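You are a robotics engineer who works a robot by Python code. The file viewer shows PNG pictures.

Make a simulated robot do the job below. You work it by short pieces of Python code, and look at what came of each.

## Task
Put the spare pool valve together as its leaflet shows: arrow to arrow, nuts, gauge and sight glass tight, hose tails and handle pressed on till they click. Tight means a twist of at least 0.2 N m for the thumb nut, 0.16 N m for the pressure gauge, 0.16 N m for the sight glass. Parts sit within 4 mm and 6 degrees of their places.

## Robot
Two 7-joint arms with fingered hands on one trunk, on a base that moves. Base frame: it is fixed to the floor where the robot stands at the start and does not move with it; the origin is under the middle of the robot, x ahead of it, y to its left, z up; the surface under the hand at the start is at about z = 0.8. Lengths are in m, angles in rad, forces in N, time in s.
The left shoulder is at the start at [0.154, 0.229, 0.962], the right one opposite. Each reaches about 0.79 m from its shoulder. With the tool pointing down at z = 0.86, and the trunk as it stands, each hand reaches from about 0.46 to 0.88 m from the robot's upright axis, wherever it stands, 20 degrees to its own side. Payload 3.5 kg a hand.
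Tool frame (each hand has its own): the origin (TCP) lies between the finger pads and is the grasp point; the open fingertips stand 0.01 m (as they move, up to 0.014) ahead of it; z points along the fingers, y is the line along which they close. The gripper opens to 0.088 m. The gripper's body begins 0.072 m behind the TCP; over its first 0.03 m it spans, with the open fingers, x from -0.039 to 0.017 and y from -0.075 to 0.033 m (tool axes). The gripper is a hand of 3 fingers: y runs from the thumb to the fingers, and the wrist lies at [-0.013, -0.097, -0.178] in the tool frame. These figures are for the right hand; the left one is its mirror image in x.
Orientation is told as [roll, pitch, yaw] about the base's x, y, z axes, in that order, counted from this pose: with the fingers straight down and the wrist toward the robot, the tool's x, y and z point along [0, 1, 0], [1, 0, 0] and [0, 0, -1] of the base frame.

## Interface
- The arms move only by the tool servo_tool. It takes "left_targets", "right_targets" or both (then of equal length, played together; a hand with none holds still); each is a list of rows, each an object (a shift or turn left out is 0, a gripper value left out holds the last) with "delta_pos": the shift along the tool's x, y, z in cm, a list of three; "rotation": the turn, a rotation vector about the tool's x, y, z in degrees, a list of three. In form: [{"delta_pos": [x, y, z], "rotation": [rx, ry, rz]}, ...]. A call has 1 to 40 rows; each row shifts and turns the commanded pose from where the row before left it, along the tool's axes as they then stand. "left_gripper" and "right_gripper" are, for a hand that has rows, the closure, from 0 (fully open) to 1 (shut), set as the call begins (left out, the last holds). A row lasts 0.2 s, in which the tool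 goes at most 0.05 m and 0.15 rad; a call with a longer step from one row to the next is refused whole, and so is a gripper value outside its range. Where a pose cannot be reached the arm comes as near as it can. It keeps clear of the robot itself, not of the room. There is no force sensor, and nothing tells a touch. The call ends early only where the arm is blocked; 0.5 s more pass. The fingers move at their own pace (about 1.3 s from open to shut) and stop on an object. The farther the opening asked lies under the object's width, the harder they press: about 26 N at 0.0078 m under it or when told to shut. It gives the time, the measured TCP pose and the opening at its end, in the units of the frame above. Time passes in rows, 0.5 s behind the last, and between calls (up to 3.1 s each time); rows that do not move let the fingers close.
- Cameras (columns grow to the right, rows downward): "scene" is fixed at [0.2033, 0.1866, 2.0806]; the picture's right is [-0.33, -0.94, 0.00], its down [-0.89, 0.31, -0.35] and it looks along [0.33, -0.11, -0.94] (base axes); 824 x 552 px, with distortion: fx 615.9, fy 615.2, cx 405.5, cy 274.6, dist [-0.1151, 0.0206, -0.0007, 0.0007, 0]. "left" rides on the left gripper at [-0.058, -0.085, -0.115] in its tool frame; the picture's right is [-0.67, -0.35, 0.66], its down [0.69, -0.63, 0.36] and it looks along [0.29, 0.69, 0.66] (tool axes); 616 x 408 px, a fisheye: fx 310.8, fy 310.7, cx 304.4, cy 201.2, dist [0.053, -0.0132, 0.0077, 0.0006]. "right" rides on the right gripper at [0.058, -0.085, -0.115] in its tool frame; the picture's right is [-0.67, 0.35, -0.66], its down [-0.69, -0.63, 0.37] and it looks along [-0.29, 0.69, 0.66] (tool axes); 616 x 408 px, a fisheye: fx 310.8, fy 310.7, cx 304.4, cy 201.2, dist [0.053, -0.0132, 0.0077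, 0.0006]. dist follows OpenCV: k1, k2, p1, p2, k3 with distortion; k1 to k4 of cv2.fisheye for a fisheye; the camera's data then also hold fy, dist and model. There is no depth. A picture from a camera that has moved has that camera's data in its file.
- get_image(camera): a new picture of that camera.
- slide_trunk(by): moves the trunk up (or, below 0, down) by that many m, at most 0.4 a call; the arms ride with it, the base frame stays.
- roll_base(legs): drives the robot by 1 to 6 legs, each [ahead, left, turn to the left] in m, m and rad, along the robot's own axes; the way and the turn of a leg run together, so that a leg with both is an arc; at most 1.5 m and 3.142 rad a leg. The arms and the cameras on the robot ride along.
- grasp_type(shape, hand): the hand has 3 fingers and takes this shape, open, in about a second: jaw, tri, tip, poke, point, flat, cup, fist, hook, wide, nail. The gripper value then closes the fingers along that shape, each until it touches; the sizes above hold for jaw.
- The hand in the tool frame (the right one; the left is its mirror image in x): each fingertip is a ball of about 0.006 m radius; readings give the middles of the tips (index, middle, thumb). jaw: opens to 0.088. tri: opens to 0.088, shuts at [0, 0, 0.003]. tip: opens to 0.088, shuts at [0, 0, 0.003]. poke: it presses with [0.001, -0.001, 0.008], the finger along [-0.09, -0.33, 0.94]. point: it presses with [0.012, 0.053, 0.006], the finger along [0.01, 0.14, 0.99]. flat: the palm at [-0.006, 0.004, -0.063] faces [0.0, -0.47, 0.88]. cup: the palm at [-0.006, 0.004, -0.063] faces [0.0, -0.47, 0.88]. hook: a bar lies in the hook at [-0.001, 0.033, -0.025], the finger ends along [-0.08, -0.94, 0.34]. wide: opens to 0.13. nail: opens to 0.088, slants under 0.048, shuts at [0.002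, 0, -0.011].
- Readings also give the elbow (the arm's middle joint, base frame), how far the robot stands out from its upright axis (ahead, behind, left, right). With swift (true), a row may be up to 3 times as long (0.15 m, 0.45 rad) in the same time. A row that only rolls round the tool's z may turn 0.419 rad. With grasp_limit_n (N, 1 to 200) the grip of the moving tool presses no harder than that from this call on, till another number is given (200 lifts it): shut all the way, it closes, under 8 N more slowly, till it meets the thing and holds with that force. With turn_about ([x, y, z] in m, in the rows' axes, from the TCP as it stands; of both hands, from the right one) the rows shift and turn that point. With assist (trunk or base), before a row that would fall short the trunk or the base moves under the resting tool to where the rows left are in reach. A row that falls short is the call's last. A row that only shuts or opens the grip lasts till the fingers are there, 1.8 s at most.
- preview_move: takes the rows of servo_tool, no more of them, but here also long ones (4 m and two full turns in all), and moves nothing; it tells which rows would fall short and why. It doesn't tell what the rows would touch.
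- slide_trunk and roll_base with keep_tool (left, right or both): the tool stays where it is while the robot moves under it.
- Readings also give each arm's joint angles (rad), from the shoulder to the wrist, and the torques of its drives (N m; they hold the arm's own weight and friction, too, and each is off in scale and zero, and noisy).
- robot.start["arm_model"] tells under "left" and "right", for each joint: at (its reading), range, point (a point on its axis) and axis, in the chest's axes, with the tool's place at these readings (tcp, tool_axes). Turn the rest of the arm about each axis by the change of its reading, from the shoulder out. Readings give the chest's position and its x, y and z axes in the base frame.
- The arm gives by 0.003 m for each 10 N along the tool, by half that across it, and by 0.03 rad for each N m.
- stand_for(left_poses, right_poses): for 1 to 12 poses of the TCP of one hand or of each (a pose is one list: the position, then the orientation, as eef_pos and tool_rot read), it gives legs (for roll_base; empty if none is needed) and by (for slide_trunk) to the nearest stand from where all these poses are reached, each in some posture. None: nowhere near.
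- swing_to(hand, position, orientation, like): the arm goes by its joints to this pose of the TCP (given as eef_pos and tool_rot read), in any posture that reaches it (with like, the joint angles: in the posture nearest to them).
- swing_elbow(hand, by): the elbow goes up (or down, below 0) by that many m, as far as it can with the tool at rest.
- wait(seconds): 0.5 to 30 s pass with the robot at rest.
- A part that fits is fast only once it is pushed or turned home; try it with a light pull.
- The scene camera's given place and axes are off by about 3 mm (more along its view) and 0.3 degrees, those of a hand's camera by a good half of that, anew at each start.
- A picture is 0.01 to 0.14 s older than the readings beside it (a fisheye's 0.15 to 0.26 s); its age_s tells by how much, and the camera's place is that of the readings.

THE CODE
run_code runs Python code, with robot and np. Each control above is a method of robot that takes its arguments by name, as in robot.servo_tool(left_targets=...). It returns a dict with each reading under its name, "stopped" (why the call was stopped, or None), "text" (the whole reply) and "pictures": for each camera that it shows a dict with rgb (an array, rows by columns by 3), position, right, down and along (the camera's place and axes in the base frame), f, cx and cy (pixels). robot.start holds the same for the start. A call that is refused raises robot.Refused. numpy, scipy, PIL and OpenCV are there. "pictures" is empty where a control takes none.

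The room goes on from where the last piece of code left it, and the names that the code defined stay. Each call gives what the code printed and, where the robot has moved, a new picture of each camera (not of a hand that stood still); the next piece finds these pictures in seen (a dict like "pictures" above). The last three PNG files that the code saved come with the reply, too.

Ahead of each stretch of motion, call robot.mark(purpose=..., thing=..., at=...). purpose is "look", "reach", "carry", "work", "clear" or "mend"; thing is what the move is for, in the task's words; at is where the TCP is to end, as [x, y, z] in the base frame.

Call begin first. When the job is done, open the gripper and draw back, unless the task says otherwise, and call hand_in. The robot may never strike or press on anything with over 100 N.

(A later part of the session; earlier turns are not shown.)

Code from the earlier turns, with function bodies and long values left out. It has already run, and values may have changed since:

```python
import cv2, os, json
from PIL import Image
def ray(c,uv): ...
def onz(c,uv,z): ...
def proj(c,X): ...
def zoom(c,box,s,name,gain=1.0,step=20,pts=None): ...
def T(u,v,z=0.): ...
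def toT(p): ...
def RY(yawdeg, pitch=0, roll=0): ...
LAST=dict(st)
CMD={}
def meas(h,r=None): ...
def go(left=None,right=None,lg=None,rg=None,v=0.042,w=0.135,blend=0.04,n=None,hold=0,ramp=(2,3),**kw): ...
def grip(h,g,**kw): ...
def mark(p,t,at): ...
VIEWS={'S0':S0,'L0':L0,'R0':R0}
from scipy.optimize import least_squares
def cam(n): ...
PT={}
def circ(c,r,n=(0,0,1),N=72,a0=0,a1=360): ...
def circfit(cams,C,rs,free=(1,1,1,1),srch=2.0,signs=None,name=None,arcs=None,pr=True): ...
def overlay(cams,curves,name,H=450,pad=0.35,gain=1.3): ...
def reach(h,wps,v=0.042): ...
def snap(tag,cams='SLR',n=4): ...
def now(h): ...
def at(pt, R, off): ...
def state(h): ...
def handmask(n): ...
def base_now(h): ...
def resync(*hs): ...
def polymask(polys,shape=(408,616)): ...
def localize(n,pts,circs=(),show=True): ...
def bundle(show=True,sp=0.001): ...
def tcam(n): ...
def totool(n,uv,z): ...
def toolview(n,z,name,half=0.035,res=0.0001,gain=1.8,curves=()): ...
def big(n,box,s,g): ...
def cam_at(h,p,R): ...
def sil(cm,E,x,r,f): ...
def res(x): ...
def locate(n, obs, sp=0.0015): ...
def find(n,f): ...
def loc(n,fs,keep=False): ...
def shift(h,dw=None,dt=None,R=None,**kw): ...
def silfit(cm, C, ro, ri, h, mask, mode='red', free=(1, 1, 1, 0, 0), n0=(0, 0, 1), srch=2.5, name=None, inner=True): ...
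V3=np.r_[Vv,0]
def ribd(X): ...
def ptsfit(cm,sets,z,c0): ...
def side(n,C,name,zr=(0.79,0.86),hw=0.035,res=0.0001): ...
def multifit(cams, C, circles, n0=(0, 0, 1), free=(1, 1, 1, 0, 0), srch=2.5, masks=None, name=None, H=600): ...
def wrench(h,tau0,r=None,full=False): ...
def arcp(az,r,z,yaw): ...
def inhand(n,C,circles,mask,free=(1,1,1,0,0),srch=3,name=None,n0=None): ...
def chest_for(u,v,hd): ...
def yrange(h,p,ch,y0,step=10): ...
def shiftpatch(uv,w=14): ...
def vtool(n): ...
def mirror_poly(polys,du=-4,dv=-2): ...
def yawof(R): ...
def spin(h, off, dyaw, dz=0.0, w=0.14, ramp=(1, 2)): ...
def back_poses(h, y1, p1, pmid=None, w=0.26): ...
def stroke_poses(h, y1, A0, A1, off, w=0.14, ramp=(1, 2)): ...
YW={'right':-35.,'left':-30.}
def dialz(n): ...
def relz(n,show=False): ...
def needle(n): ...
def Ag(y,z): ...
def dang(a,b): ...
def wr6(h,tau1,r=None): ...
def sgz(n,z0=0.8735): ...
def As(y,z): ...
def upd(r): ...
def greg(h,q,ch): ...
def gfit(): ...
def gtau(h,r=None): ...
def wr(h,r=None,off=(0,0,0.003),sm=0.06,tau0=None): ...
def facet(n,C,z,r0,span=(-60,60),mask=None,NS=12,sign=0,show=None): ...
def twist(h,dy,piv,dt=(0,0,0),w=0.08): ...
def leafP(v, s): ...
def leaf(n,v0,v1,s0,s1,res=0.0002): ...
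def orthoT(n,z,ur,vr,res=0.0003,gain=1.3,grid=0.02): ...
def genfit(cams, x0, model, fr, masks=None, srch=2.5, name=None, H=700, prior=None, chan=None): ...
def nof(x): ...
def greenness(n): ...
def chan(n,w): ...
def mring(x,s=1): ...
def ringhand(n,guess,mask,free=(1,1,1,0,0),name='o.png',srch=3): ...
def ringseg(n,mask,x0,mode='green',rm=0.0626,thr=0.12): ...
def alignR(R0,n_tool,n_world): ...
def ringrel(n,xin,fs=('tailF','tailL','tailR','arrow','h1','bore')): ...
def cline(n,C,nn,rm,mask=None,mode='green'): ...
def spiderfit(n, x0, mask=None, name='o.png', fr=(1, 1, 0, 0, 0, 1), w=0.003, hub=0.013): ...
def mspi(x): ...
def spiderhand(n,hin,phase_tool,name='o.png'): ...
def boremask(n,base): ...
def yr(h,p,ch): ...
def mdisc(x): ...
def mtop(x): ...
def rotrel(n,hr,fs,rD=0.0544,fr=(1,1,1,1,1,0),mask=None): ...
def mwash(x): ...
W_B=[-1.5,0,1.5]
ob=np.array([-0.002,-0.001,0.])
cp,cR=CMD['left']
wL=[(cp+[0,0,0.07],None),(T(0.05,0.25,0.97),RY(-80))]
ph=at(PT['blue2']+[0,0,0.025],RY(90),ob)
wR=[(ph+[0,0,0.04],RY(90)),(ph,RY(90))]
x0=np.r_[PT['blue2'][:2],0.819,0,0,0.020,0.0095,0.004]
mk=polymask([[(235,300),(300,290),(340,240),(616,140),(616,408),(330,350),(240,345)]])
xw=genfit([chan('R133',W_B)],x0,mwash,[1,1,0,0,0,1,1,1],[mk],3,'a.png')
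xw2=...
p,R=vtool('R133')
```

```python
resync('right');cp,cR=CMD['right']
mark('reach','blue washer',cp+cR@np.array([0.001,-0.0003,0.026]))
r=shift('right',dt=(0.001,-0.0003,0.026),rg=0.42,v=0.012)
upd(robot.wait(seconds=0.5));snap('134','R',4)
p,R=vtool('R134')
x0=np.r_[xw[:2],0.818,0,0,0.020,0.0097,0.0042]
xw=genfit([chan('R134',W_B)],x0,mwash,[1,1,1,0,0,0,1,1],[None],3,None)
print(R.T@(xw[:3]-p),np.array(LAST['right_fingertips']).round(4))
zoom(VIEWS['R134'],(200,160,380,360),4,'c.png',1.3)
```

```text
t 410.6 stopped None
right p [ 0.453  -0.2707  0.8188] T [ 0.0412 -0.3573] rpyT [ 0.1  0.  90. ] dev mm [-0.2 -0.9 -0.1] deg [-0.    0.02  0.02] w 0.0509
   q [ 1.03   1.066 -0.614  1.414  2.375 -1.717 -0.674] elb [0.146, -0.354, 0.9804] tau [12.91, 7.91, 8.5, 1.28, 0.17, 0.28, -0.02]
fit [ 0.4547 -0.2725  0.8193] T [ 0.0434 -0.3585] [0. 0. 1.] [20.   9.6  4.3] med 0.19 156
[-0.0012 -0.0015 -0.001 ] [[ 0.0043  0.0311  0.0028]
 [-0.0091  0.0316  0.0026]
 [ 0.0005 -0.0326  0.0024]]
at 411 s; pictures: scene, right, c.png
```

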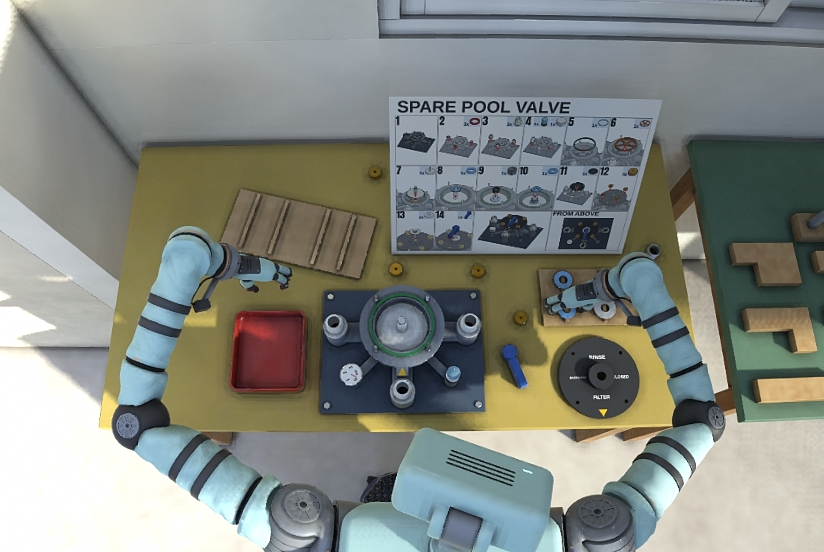

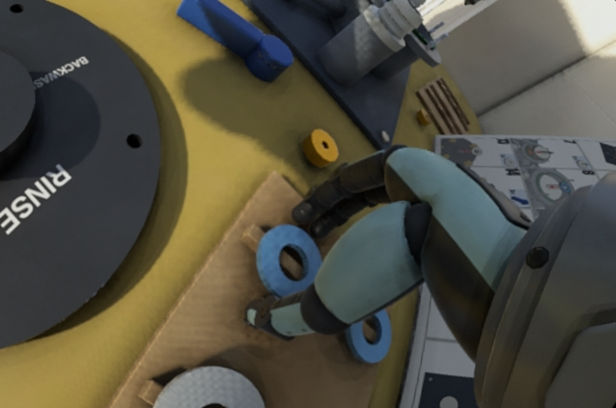

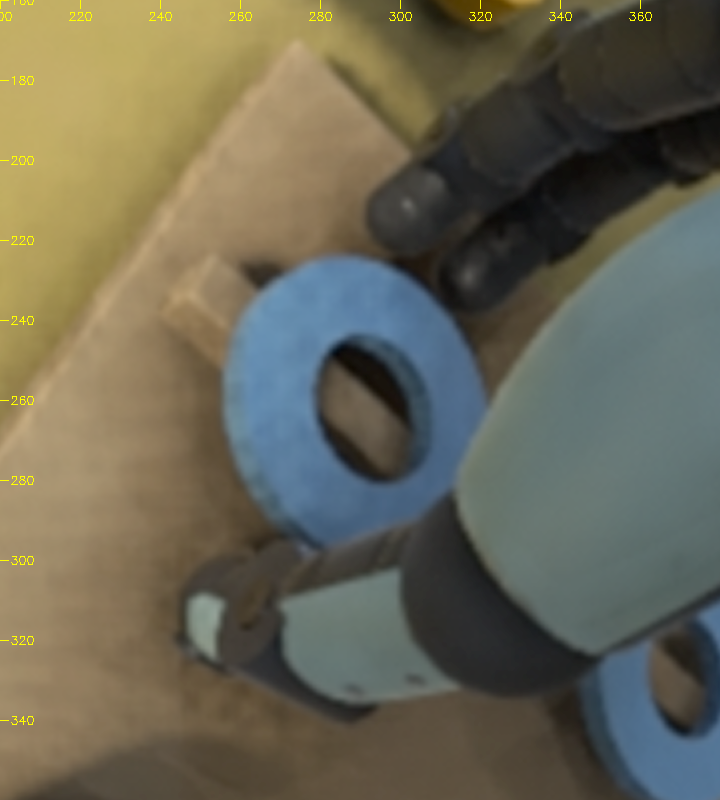

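```python
r=grip('right',1.0,grasp_limit_n=4)
upd(robot.wait(seconds=0.5));snap('135','R',4)
p,R=vtool('R135')
xw=genfit([chan('R135',W_B)],xw,mwash,[1,1,1,1,1,0,0,0],[None],3,None)
print(R.T@(xw[:3]-p),R.T@nof(xw))
zoom(VIEWS['R135'],(200,160,380,360),4,'c.png',1.3)
```

```text
t 412.6 stopped None
right p [ 0.4531 -0.2706  0.8188] T [ 0.0413 -0.3572] rpyT [ 0.1  0.  90. ] dev mm [-0.1 -0.8 -0.1] deg [-0.    0.02  0.02] w 0.034
   q [ 1.03   1.066 -0.614  1.415  2.374 -1.717 -0.674] elb [0.1452, -0.3538, 0.9806] tau [12.98, 8.28, 8.66, 1.34, 0.25, 0.21, -0.03]
tips [[0.0052, 0.0208, 0.0029], [-0.009, 0.0213, 0.0032], [-0.0006, -0.0233, 0.0018]]
fit [ 0.4554 -0.2732  0.8194] T [ 0.0443 -0.359 ] [0.003 0.005 1.   ] [20.   9.6  4.3] med 0.25 149
[-0.002  -0.0018 -0.0011] [ 0.0018  0.006  -1.    ]
at 413 s; pictures: scene, right, c.png
```

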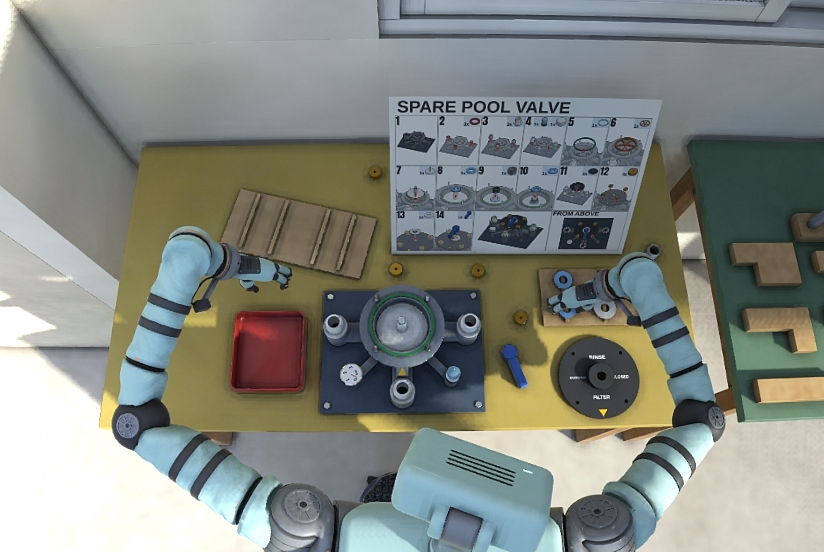

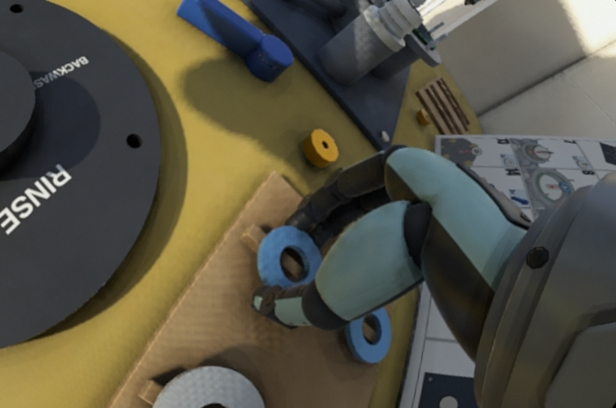

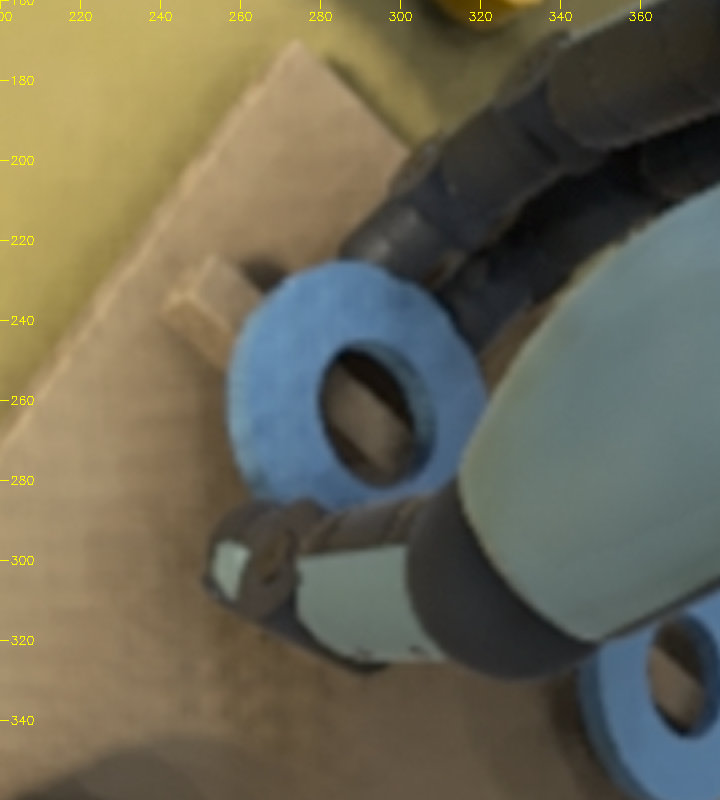

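```python
resync('right');cp,cR=CMD['right']
ow=np.array([-0.002,-0.0018,-0.001])
S0=T(-0.0038,-0.0027,0.0)
ph=at(np.r_[S0[:2],0.940],RY(90),ow)
w=[(cp+[0,0,0.11],None),(ph+[0,0,0.022]-0.10*V3,RY(90)),(ph+[0,0,0.018],RY(90)),(ph,RY(90))]
reach('right',w)
mark('carry','blue washer',ph)
r=go(right=w,blend=0.04)
upd(robot.wait(seconds=0.5));snap('136','SLR',4)
zoom(VIEWS['R136'],(170,160,390,380),4,'a.png',1.3)
zoom(VIEWS['L136'],(270,0,400,120),7,'c.png',1.3)
```

```text
every row is in reach
t 416.3 stopped None
right p [0.5192 0.0837 0.9404] T [-0.0097 -0.0004] rpyT [ 0.1  0.1 90. ] dev mm [-3.5  1.7  1.4] deg [-0.07  0.15 -0.02] w 0.0339
   q [ 1.616  0.522 -0.937  1.581  2.039 -1.48   0.145] elb [0.316, -0.2199, 1.0412] tau [15.16, 4.31, 9.48, 0.91, 0.0, 0.37, -0.07]
at 417 s; pictures: scene, right, a.png, c.png
```

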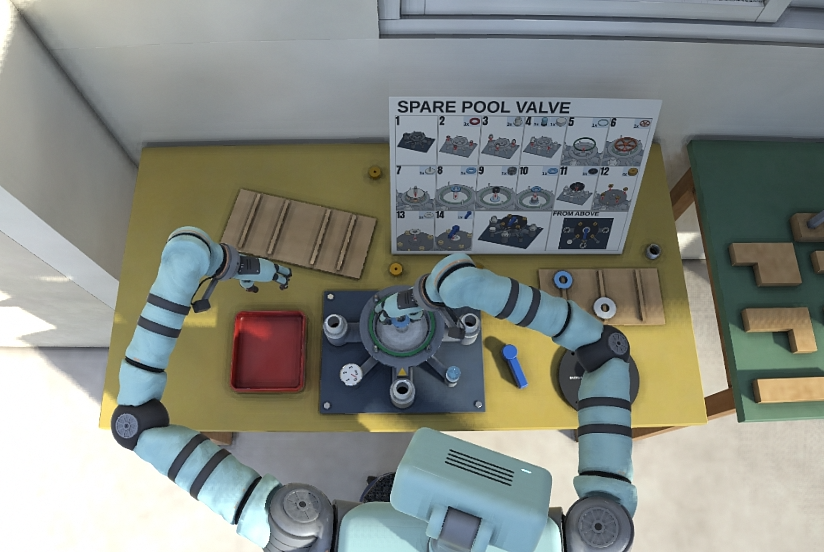

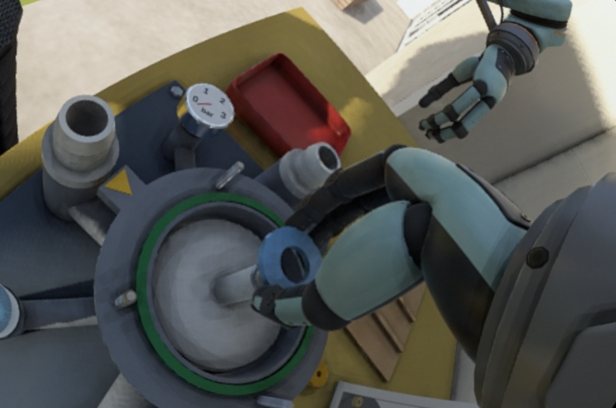

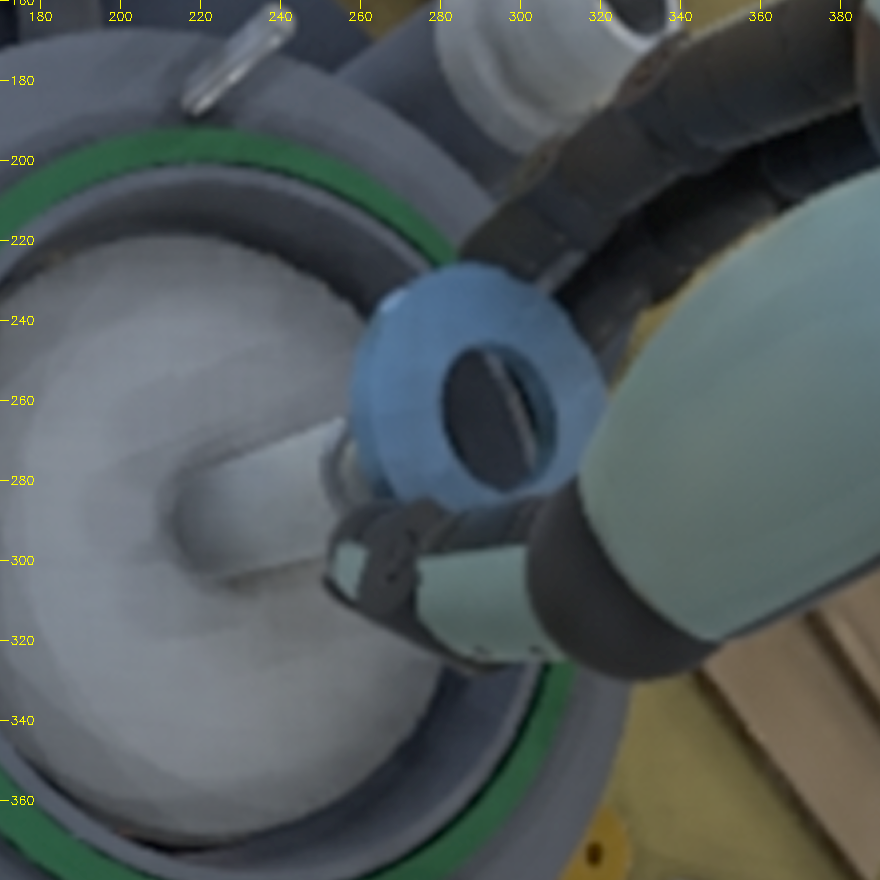

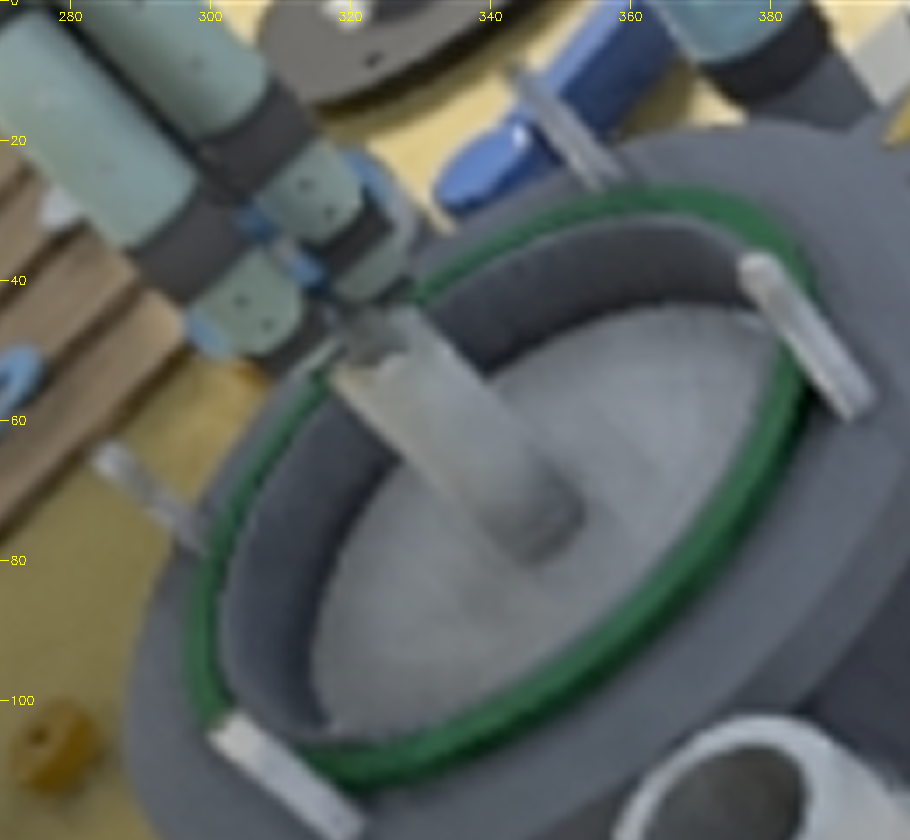

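```python
def cyledges(cm,C,r,z0,z1,srch=2.5,N=24):
    cp=np.array(cm['position']);d=np.array(C[:2])-cp[:2];d/=np.linalg.norm(d);l=np.r_[-d[1],d[0],0];out=[]
    for sg in(1,-1):
        zs=np.linspace(z0,z1,N);P=np.c_[np.tile(C[:2],(N,1)),zs]+sg*r*l
        uv=proj(cm,P);tg=proj(cm,P+[0,0,1e-3])-uv;nr=np.c_[-tg[:,1],tg[:,0]];nr/=np.linalg.norm(nr,axis=1,keepdims=True)
        nr*=np.sign(((proj(cm,P+sg*1e-3*l)-uv)*nr).sum(1))[:,None]
        s=np.arange(-srch-0.5,srch+0.51,0.1);G=(uv[:,None]+s[None,:,None]*nr[:,None]).astype('f')
        im=cv2.remap(cm['rgb'].astype('f'),G[...,0],G[...,1],cv2.INTER_CUBIC);g=np.linalg.norm(im[:,10:]-im[:,:-10],axis=2);k=g.argmax(1)
        ok=(k>0)&(k<g.shape[1]-1)&(g.max(1)>4);out.append(((uv+s[5:-5][k][:,None]*nr)[ok],sg))
    return out
def cylfit(views,C,r,zr,free=(1,1,1),srch=2.5,name=None,H=450):
    cams=[cam(n) for n in views];x=np.r_[C[:2],r];fr=np.array(free,bool)
    for it in range(4):
        E=[]
        for cm,z in zip(cams,zr):
            for e,sg in cyledges(cm,x,x[2],z[0],z[1],srch if it<2 else min(srch,1.4)):
                if len(e):E.append((np.array(cm['position']),ray(cm,e),sg,np.linalg.norm(np.r_[x[:2],z[0]]-cm['position'])/cm['f']))
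        def res(y):
            z=x.copy();z[fr]=y;o=[]
            for p,d,sg,px in E:
                dd=d[:,:2]/np.linalg.norm(d[:,:2],axis=1,keepdims=True);q=z[:2]-p[:2];o.append((-(dd[:,0]*q[1]-dd[:,1]*q[0])-sg*z[2])/px)
            return np.r_[np.concatenate(o),(z[:2]-np.array(C[:2]))/0.01]
        s=least_squares(res,x[fr],x_scale=1e-3,loss='cauchy',f_scale=0.35);x[fr]=s.x
    print('cyl',x[:2].round(4),'T',toT(np.r_[x[:2],0])[:2],'r %.2f'%(x[2]*1e3),'med',np.median(np.abs(s.fun)).round(2),len(s.fun))
    if name:overlay(cams,[circ(np.r_[x[:2],z],x[2],N=36) for z in (min(z[0] for z in zr),max(z[1] for z in zr))],name,H,0.25,1.3)
    return x
for n,fs in (('R136',['tailF','tailL','arrow','boltNL','bore']),('L133',['tailL','tailR','arrow','boltNL','boltFL','bore']),('L136',['tailL','arrow','boltNL','boltFL','bore'])):
    try: loc(n,fs)
    except Exception as e: print(n,e)
xs=cylfit(['R136','L133'],S0,0.009,[(0.872,0.910),(0.875,0.912)],name='a.png',H=600)
p,R=vtool('R136')
xw=genfit([chan('R136',W_B)],np.r_[p+R@ow,0,0,0.020,0.0096,0.0043],mwash,[1,1,1,1,1,0,0,0],[None],3,None)
print(R.T@(xw[:3]-p),R.T@nof(xw))
```

```text
R136 corr [-0.4 -2.   1.6] [-0.13  0.03 -0.02] {'tailF': 0.2, 'tailL': 0.6, 'arrow': 0.1, 'boltNL': 0.7, 'bore': 0.7}
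  tool [0.521  0.0854 0.9414] [-0.0085  0.0017]
L133 corr [ 0.   0.2 -0.8] [ 0.   -0.05  0.07] {'tailL': 0.4, 'tailR': 0.1, 'arrow': 0.2, 'boltNL': 0.7, 'boltFL': 0.7, 'bore': 0.8}
  tool [0.6573 0.303  0.9672] [0.0508 0.2516]
L136 corr [ 0.5 -0.4 -0.9] [ 0.07 -0.04  0.03] {'tailL': 0.2, 'arrow': 0.1, 'boltNL': 0.7, 'boltFL': 0.7, 'bore': 1.3}
  tool [0.6568 0.3028 0.9668] [0.0504 0.2512]
cyl [0.5226 0.0804] T [-0.0054 -0.0024] r 9.16 med 0.14 96
fit [0.5229 0.0831 0.942 ] T [-0.006   0.0002] [-0.003 -0.003  1.   ] [20.   9.6  4.3] med 0.24 145
[-0.0026 -0.0015 -0.0006] [ 0.002  -0.0057 -1.    ]
at 417 s; pictures: a.png
```

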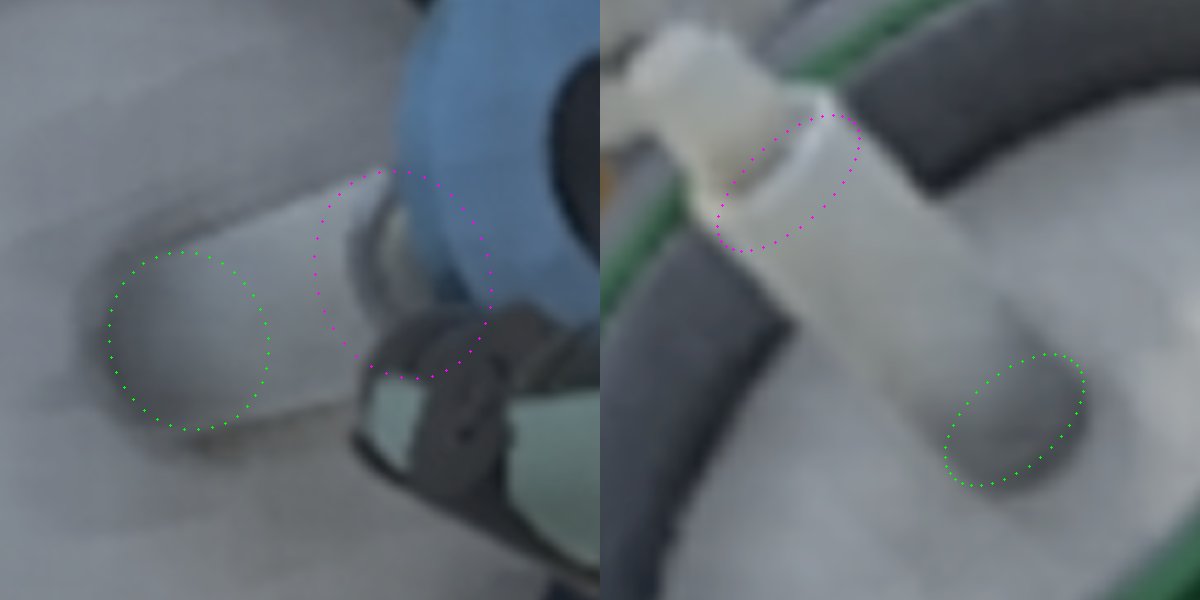

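```python
ST=np.r_[(xs[:2]+PT['bore'][:2])/2,0];ow=np.array([-0.0022,-0.0013,-0.0005])
d=np.r_[ST[:2],0.9215]-(p+R@ow);print(d)
resync('right');cp,cR=CMD['right']
mark('carry','blue washer',cp+d)
r=go(right=[(cp+d*[1,1,0.3],RY(90)),(cp+d,RY(90))],v=0.008,blend=0.004)
upd(robot.wait(seconds=0.5));snap('137','SLR',4)
p,R=loc('R137',['tailF','arrow','boltNL','bore','tailL'])
xw=genfit([chan('R137',W_B)],np.r_[p+R@ow,0,0,0.020,0.0096,0.0043],mwash,[1,1,1,1,1,0,0,0],[None],3,None)
print(R.T@(xw[:3]-p),R.T@nof(xw),'stem in tool',R.T@(np.r_[ST[:2],p[2]]-p))
zoom(VIEWS['R137'],(220,200,340,320),7,'a.png',1.3)
zoom(VIEWS['L137'],(270,0,400,120),7,'c.png',1.3)
```

```text
[ 0.0001 -0.0032 -0.0204]
t 418.4 stopped None
right p [0.5205 0.0826 0.9186] T [-0.0081 -0.001 ] rpyT [-0.4  0.1 90.1] dev mm [ 0.2  2.4 -2.2] deg [-0.18 -0.36  0.09] w 0.0339
   q [ 1.569  0.518 -0.948  1.595  1.988 -1.452  0.12 ] elb [0.3136, -0.2232, 1.0307] tau [15.03, 4.11, 8.85, 0.95, 0.01, 0.35, 0.01]
R137 corr [ 0.4 -1.9  0.6] [-0.09 -0.01 -0.04] {'tailF': 0.2, 'arrow': 0.2, 'boltNL': 1.0, 'bore': 0.4, 'tailL': 0.4}
  tool [0.5209 0.0827 0.9192] [-0.0077 -0.0008]
fit [0.5231 0.0805 0.9195] T [-0.005  -0.0022] [ 0.002 -0.015  1.   ] [20.   9.6  4.3] med 0.23 104
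[-0.0027 -0.0014 -0.0002] [-0.0156 -0.0155 -0.9998] stem in tool [-0.0025 -0.0017  0.    ]
at 419 s; pictures: scene, right, a.png, c.png
```

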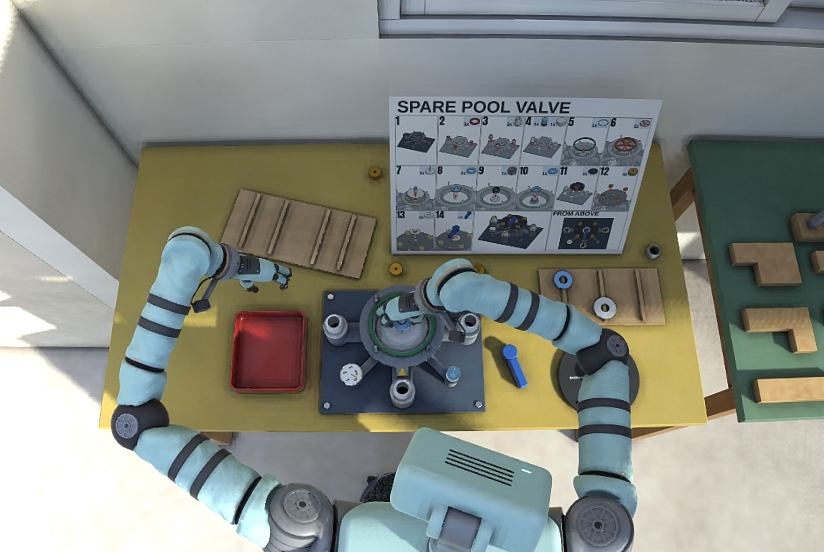

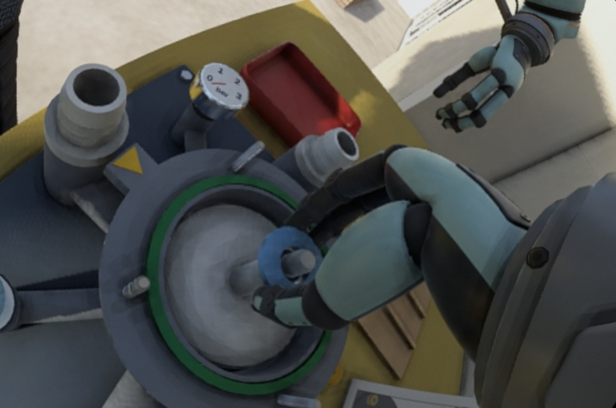

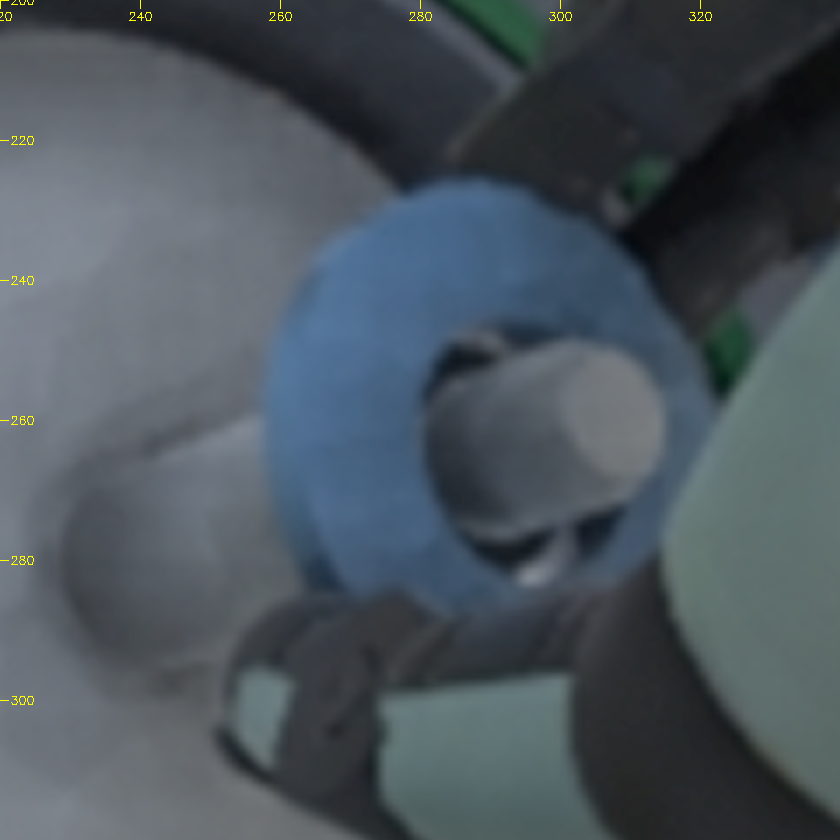

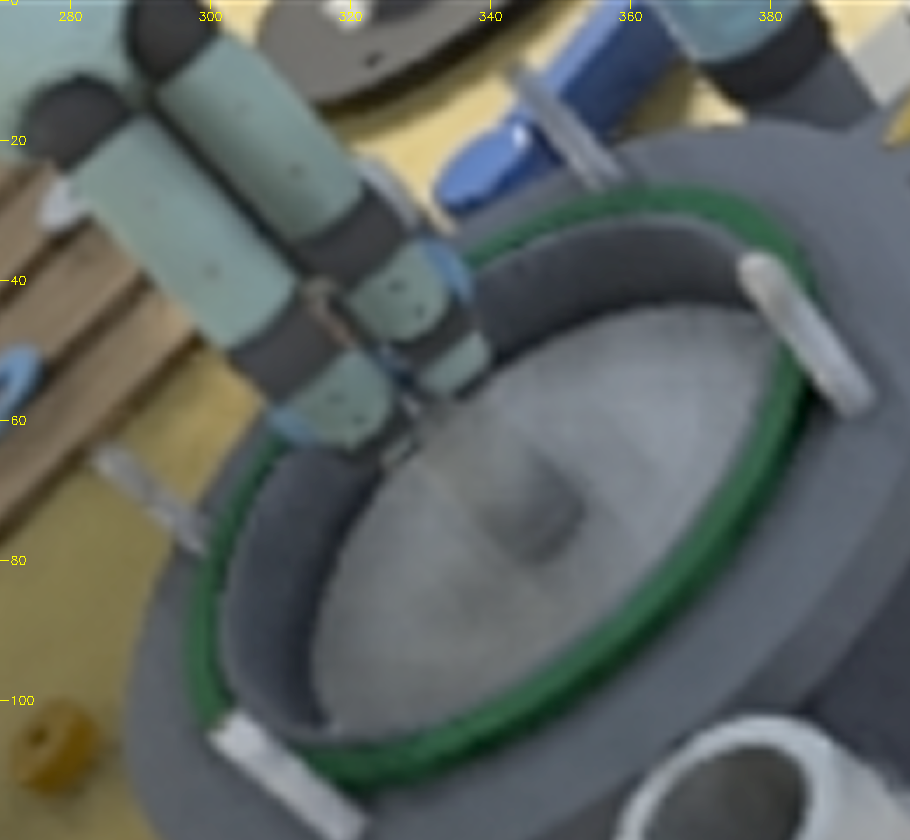

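```python
def washer_chk(tag,fs=('tailF','arrow','boltNL','bore'),ro=0.020,ri=0.0096,h=0.0043):
    upd(robot.wait(seconds=0.5));snap(tag,'R',3);n='R'+tag
    p,R=loc(n,list(fs))
    x=genfit([chan(n,W_B)],np.r_[p+R@ow,0,0,ro,ri,h],mwash,[1,1,1,1,1,0,0,0],[None],3,None)
    print('in hand',R.T@(x[:3]-p),R.T@nof(x),'stem in tool',R.T@(np.r_[ST[:2],p[2]]-p))
    zoom(VIEWS[n],(200,180,360,340),5,'a.png',1.3);return p,R,x
r=shift('right',dw=(0,0,-0.010),v=0.004)
p,R,xw=washer_chk('138')
```

```text
t 420.2 stopped None
right p [0.5214 0.0802 0.9109] T [-0.0065 -0.003 ] rpyT [-0.5 -0.1 90. ] dev mm [ 0.6 -1.5  2.2] deg [ 0.04 -0.03  0.03] w 0.0339
   q [ 1.548  0.517 -0.953  1.595  1.969 -1.44   0.106] elb [0.3132, -0.2227, 1.0232] tau [15.18, 3.47, 8.99, 0.68, -0.05, 0.23, -0.09]
R138 corr [ 0.8 -0.4  1.4] [-0.11  0.01 -0.15] {'tailF': 0.2, 'arrow': 0.1, 'boltNL': 0.7, 'bore': 0.3}
  tool [0.5215 0.0819 0.9091] [-0.007  -0.0014]
fit [0.5254 0.0819 0.9061] T [-0.0033 -0.0001] [-0.003 -0.046  0.999] [20.   9.6  4.3] med 0.21 97
in hand [-0.0037  0.0013  0.003 ] [-0.0179 -0.049  -0.9986] stem in tool [-0.0017 -0.0011  0.    ]
at 421 s; pictures: scene, right, a.png
```

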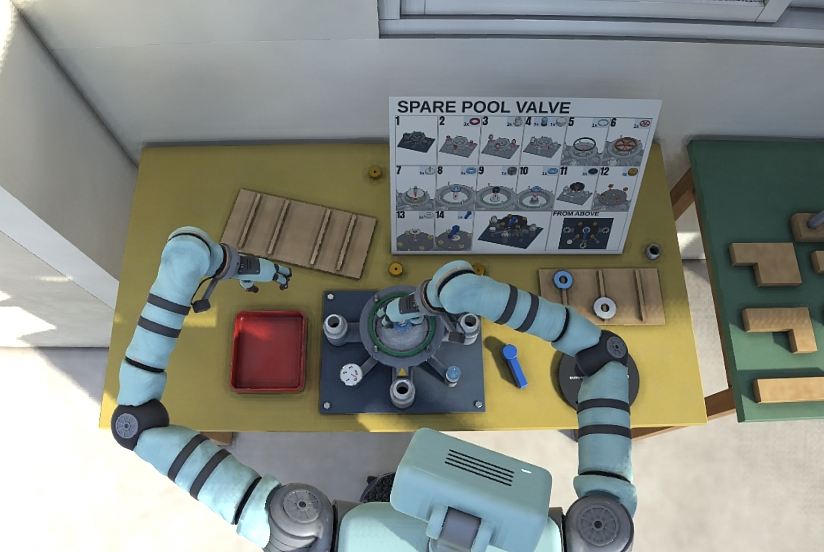

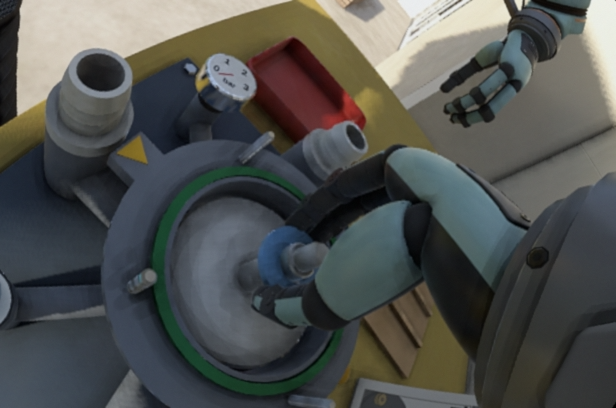

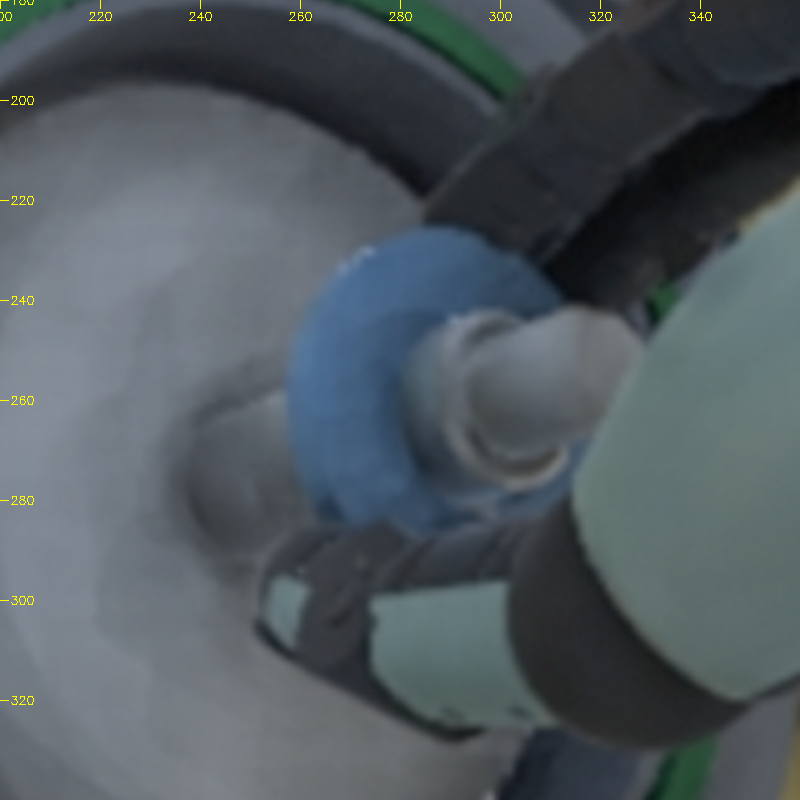

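```python
resync('right');cp,cR=CMD['right']
mark('carry','blue washer',cp+[0,0,-0.025])
r=shift('right',dw=(0.0003,-0.0003,-0.025),v=0.008)
mark('clear','blue washer',CMD['right'][0])
r=grip('right',0.47)
upd(robot.wait(seconds=0.5));snap('139','SLR',3)
zoom(VIEWS['R139'],(200,180,360,340),5,'a.png',1.3)
zoom(VIEWS['S139'],(620,220,690,290),8,'c.png',1.3)
```

```text
t 422.2 stopped None
right p [0.5225 0.082  0.8833] T [-0.006 -0.001] rpyT [-0.3  0.  90. ] dev mm [ 1.4  1.7 -1.8] deg [ 0.06  0.02 -0.01] w 0.0338
   q [ 1.503  0.496 -0.969  1.583  1.916 -1.41   0.073] elb [0.31, -0.2213, 1.008] tau [15.63, 3.28, 9.32, 1.17, -0.11, 0.39, -0.05]
t 423.4 stopped None
right p [0.5227 0.0822 0.8835] T [-0.0059 -0.0007] rpyT [-0.5 -0.1 90. ] dev mm [ 1.6  1.9 -1.6] deg [ 0.06 -0.16  0.05] w 0.0449
   q [ 1.503  0.496 -0.967  1.583  1.916 -1.41   0.073] elb [0.31, -0.2213, 1.008] tau [15.36, 3.58, 9.09, 0.95, 0.06, 0.31, -0.04]
tips [[0.0053, 0.0284, 0.0036], [-0.0086, 0.0293, 0.004], [0.0002, -0.03, 0.0021]]
at 424 s; pictures: scene, right, a.png, c.png
```

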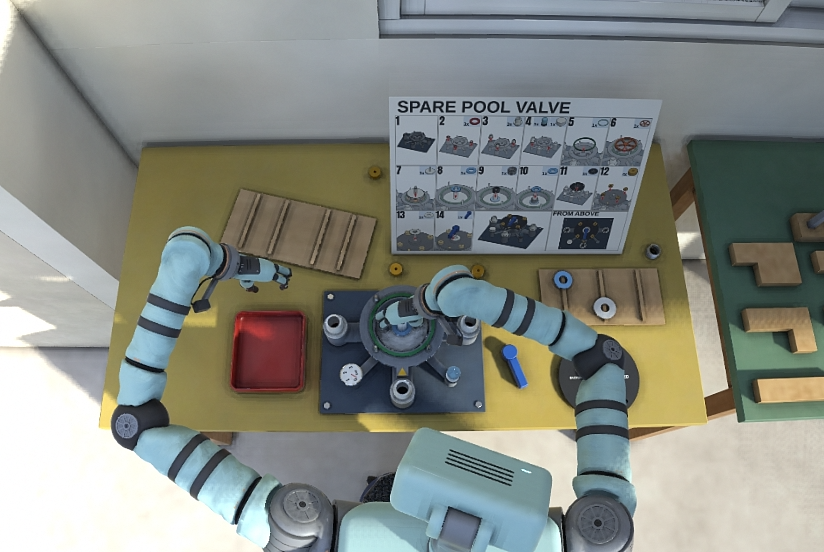

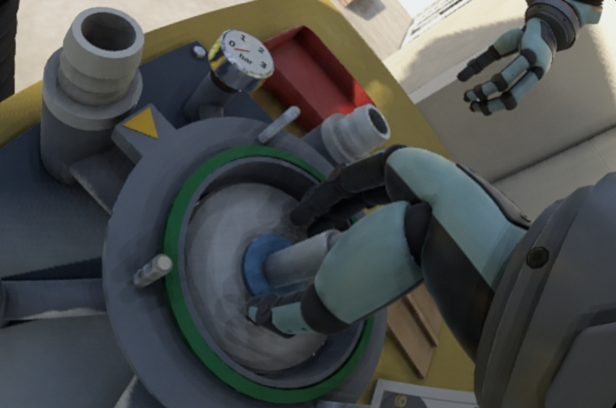

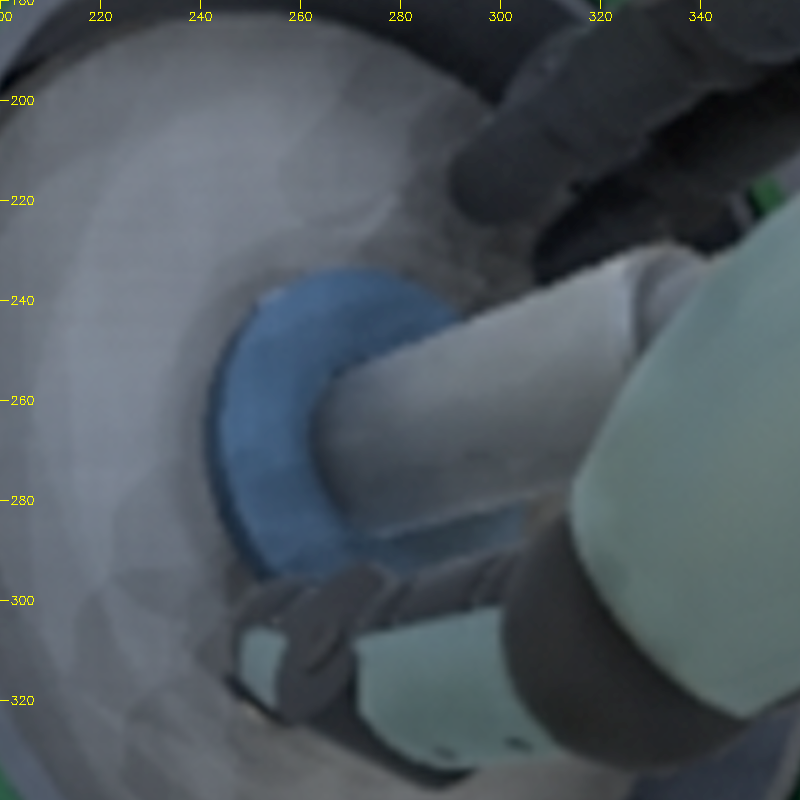

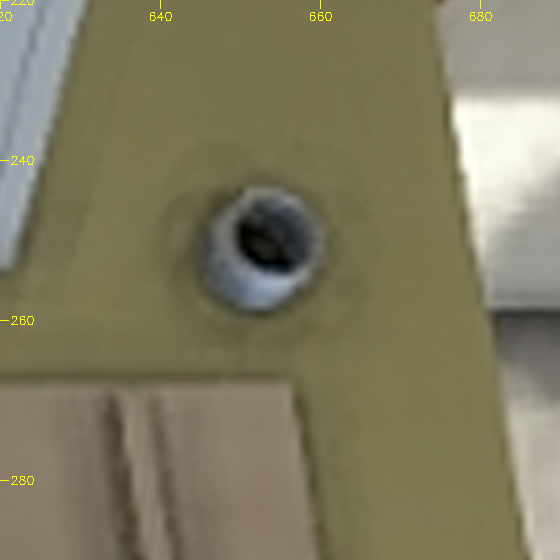

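```python
p,R=loc('R139',['tailF','arrow','boltNL','bore'])
mk=polymask([[(240,300),(270,290),(310,290),(320,240),(616,140),(616,408),(240,345)],[(262,255),(340,220),(340,290),(268,292)]])
x=genfit([chan('R139',W_B)],np.r_[ST[:2],0.870,0,0,0.020,0.0096,0.0043],mwash,[0,0,1,0,0,0,0,0],[mk],3,None)
cm=cam('S139')
for z in (0.82,0.825,0.83):print(z,toT(onz(cm,np.array([[654.4,249.4]]),z)))
print('base',toT(onz(cm,np.array([[651.6,252.3]]),0.801)))
xs_=circfit([cm],onz(cm,np.array([[654.4,249.4]]),0.825),[0.0105],free=(1,1,0,1),signs=[1],name='a.png')
print([k for k in VIEWS if k[0]=='R'][-60:])
# earlier views that hold the spring
SP=T(0.178,-0.575,0.815)
for n in VIEWS:
    if n[0]!='S':
        cm=cam(n);d=SP-cm['position']
        if d@cm['along']>0.03:
            uv=proj(cm,SP)
            if 10<uv[0]<606 and 10<uv[1]<398 and np.linalg.norm(d)<0.5:print(n,uv.round(),np.linalg.norm(d).round(2))
```

```text
R139 corr [-0.  -0.3  0.5] [-0.14 -0.07 -0.13] {'tailF': 0.2, 'arrow': 0.2, 'boltNL': 0.7, 'bore': 0.2}
  tool [0.5237 0.0828 0.8844] [-0.0052  0.0002]
fit [0.5227 0.0803 0.8724] T [-0.0052 -0.0026] [0. 0. 1.] [20.   9.6  4.3] med 0.6 34
0.82 [ 0.1797 -0.574   0.82  ]
0.825 [ 0.1776 -0.5717  0.825 ]
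0.83 [ 0.1755 -0.5695  0.83  ]
base [ 0.1804 -0.5748  0.801 ]
c [ 0.513  -0.5166  0.825 ] T [ 0.1769 -0.571 ] r [11.1] med 0.11 69
['R21', 'R22', 'R23', 'R24', 'R25', 'R26', 'R27', 'R28', 'R29', 'R30', 'R31', 'R32', 'R33', 'R34', 'R35', 'R36', 'R37', 'R38', 'R39', 'R40', 'R44', 'R47', 'R48', 'R49', 'R50', 'R51', 'R52', 'R53', 'R54', 'R55', 'R56', 'R57', 'R58', 'R59', 'R60', 'R61', 'R62', 'R63', 'R64', 'R65', 'R66', 'R67', 'R68', 'R69', 'R70', 'R71', 'R72', 'R73', 'R74', 'R75', 'R123', 'R124', 'R132', 'R133', 'R134', 'R135', 'R136', 'R137', 'R138', 'R139']
R2 [316. 145.] 0.29
R3 [344. 126.] 0.28
R9 [389. 340.] 0.27
R10 [422. 338.] 0.26
R11 [420. 336.] 0.26
R16 [369. 238.] 0.23
R17 [388. 238.] 0.22
R18 [388. 237.] 0.22
R19 [389. 235.] 0.22
R20 [388. 235.] 0.22
R33 [264.  96.] 0.44
R38 [405. 159.] 0.45
R39 [423. 147.] 0.44
at 424 s; pictures: a.png
```

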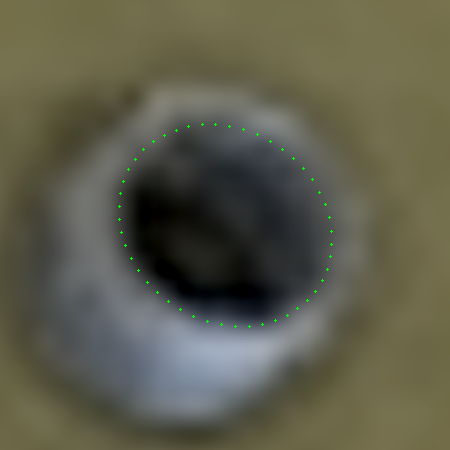

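```python
resync('right');cp,cR=CMD['right']
SP=T(0.179,-0.573,0.812)
ph=at(np.r_[SP[:2],0.845],RY(5),ob)
w=[(cp+[0,0,0.085],None),(T(0.03,-0.25,0.97),RY(55)),(T(0.12,-0.56,0.93),RY(10)),(ph+[0,0,0.035],RY(5)),(ph,RY(5))]
reach('right',w+[(ph-[0,0,0.033],RY(5))])
mark('reach','spring',ph)
r=go(right=w,blend=0.04);YW['right']=5
upd(robot.wait(seconds=0.5));snap('140','SLR',4)
zoom(VIEWS['R140'],(200,180,360,340),5,'a.png',1.3)
zoom(VIEWS['L140'],(270,0,400,120),7,'c.png',1.3)
```

```text
every row is in reach
t 428.6 stopped None
right p [ 0.5148 -0.5198  0.8429] T [ 0.1796 -0.5735] rpyT [0.2 0.1 5. ] dev mm [-1.  -2.4 -2.1] deg [0.19 0.07 0.01] w 0.0451
   q [ 1.241  1.084 -0.717  0.775  1.778 -1.15   0.021] elb [0.172, -0.354, 1.0238] tau [14.12, 9.63, 6.4, 1.36, 0.01, 0.36, 0.0]
at 429 s; pictures: scene, right, a.png, c.png
```

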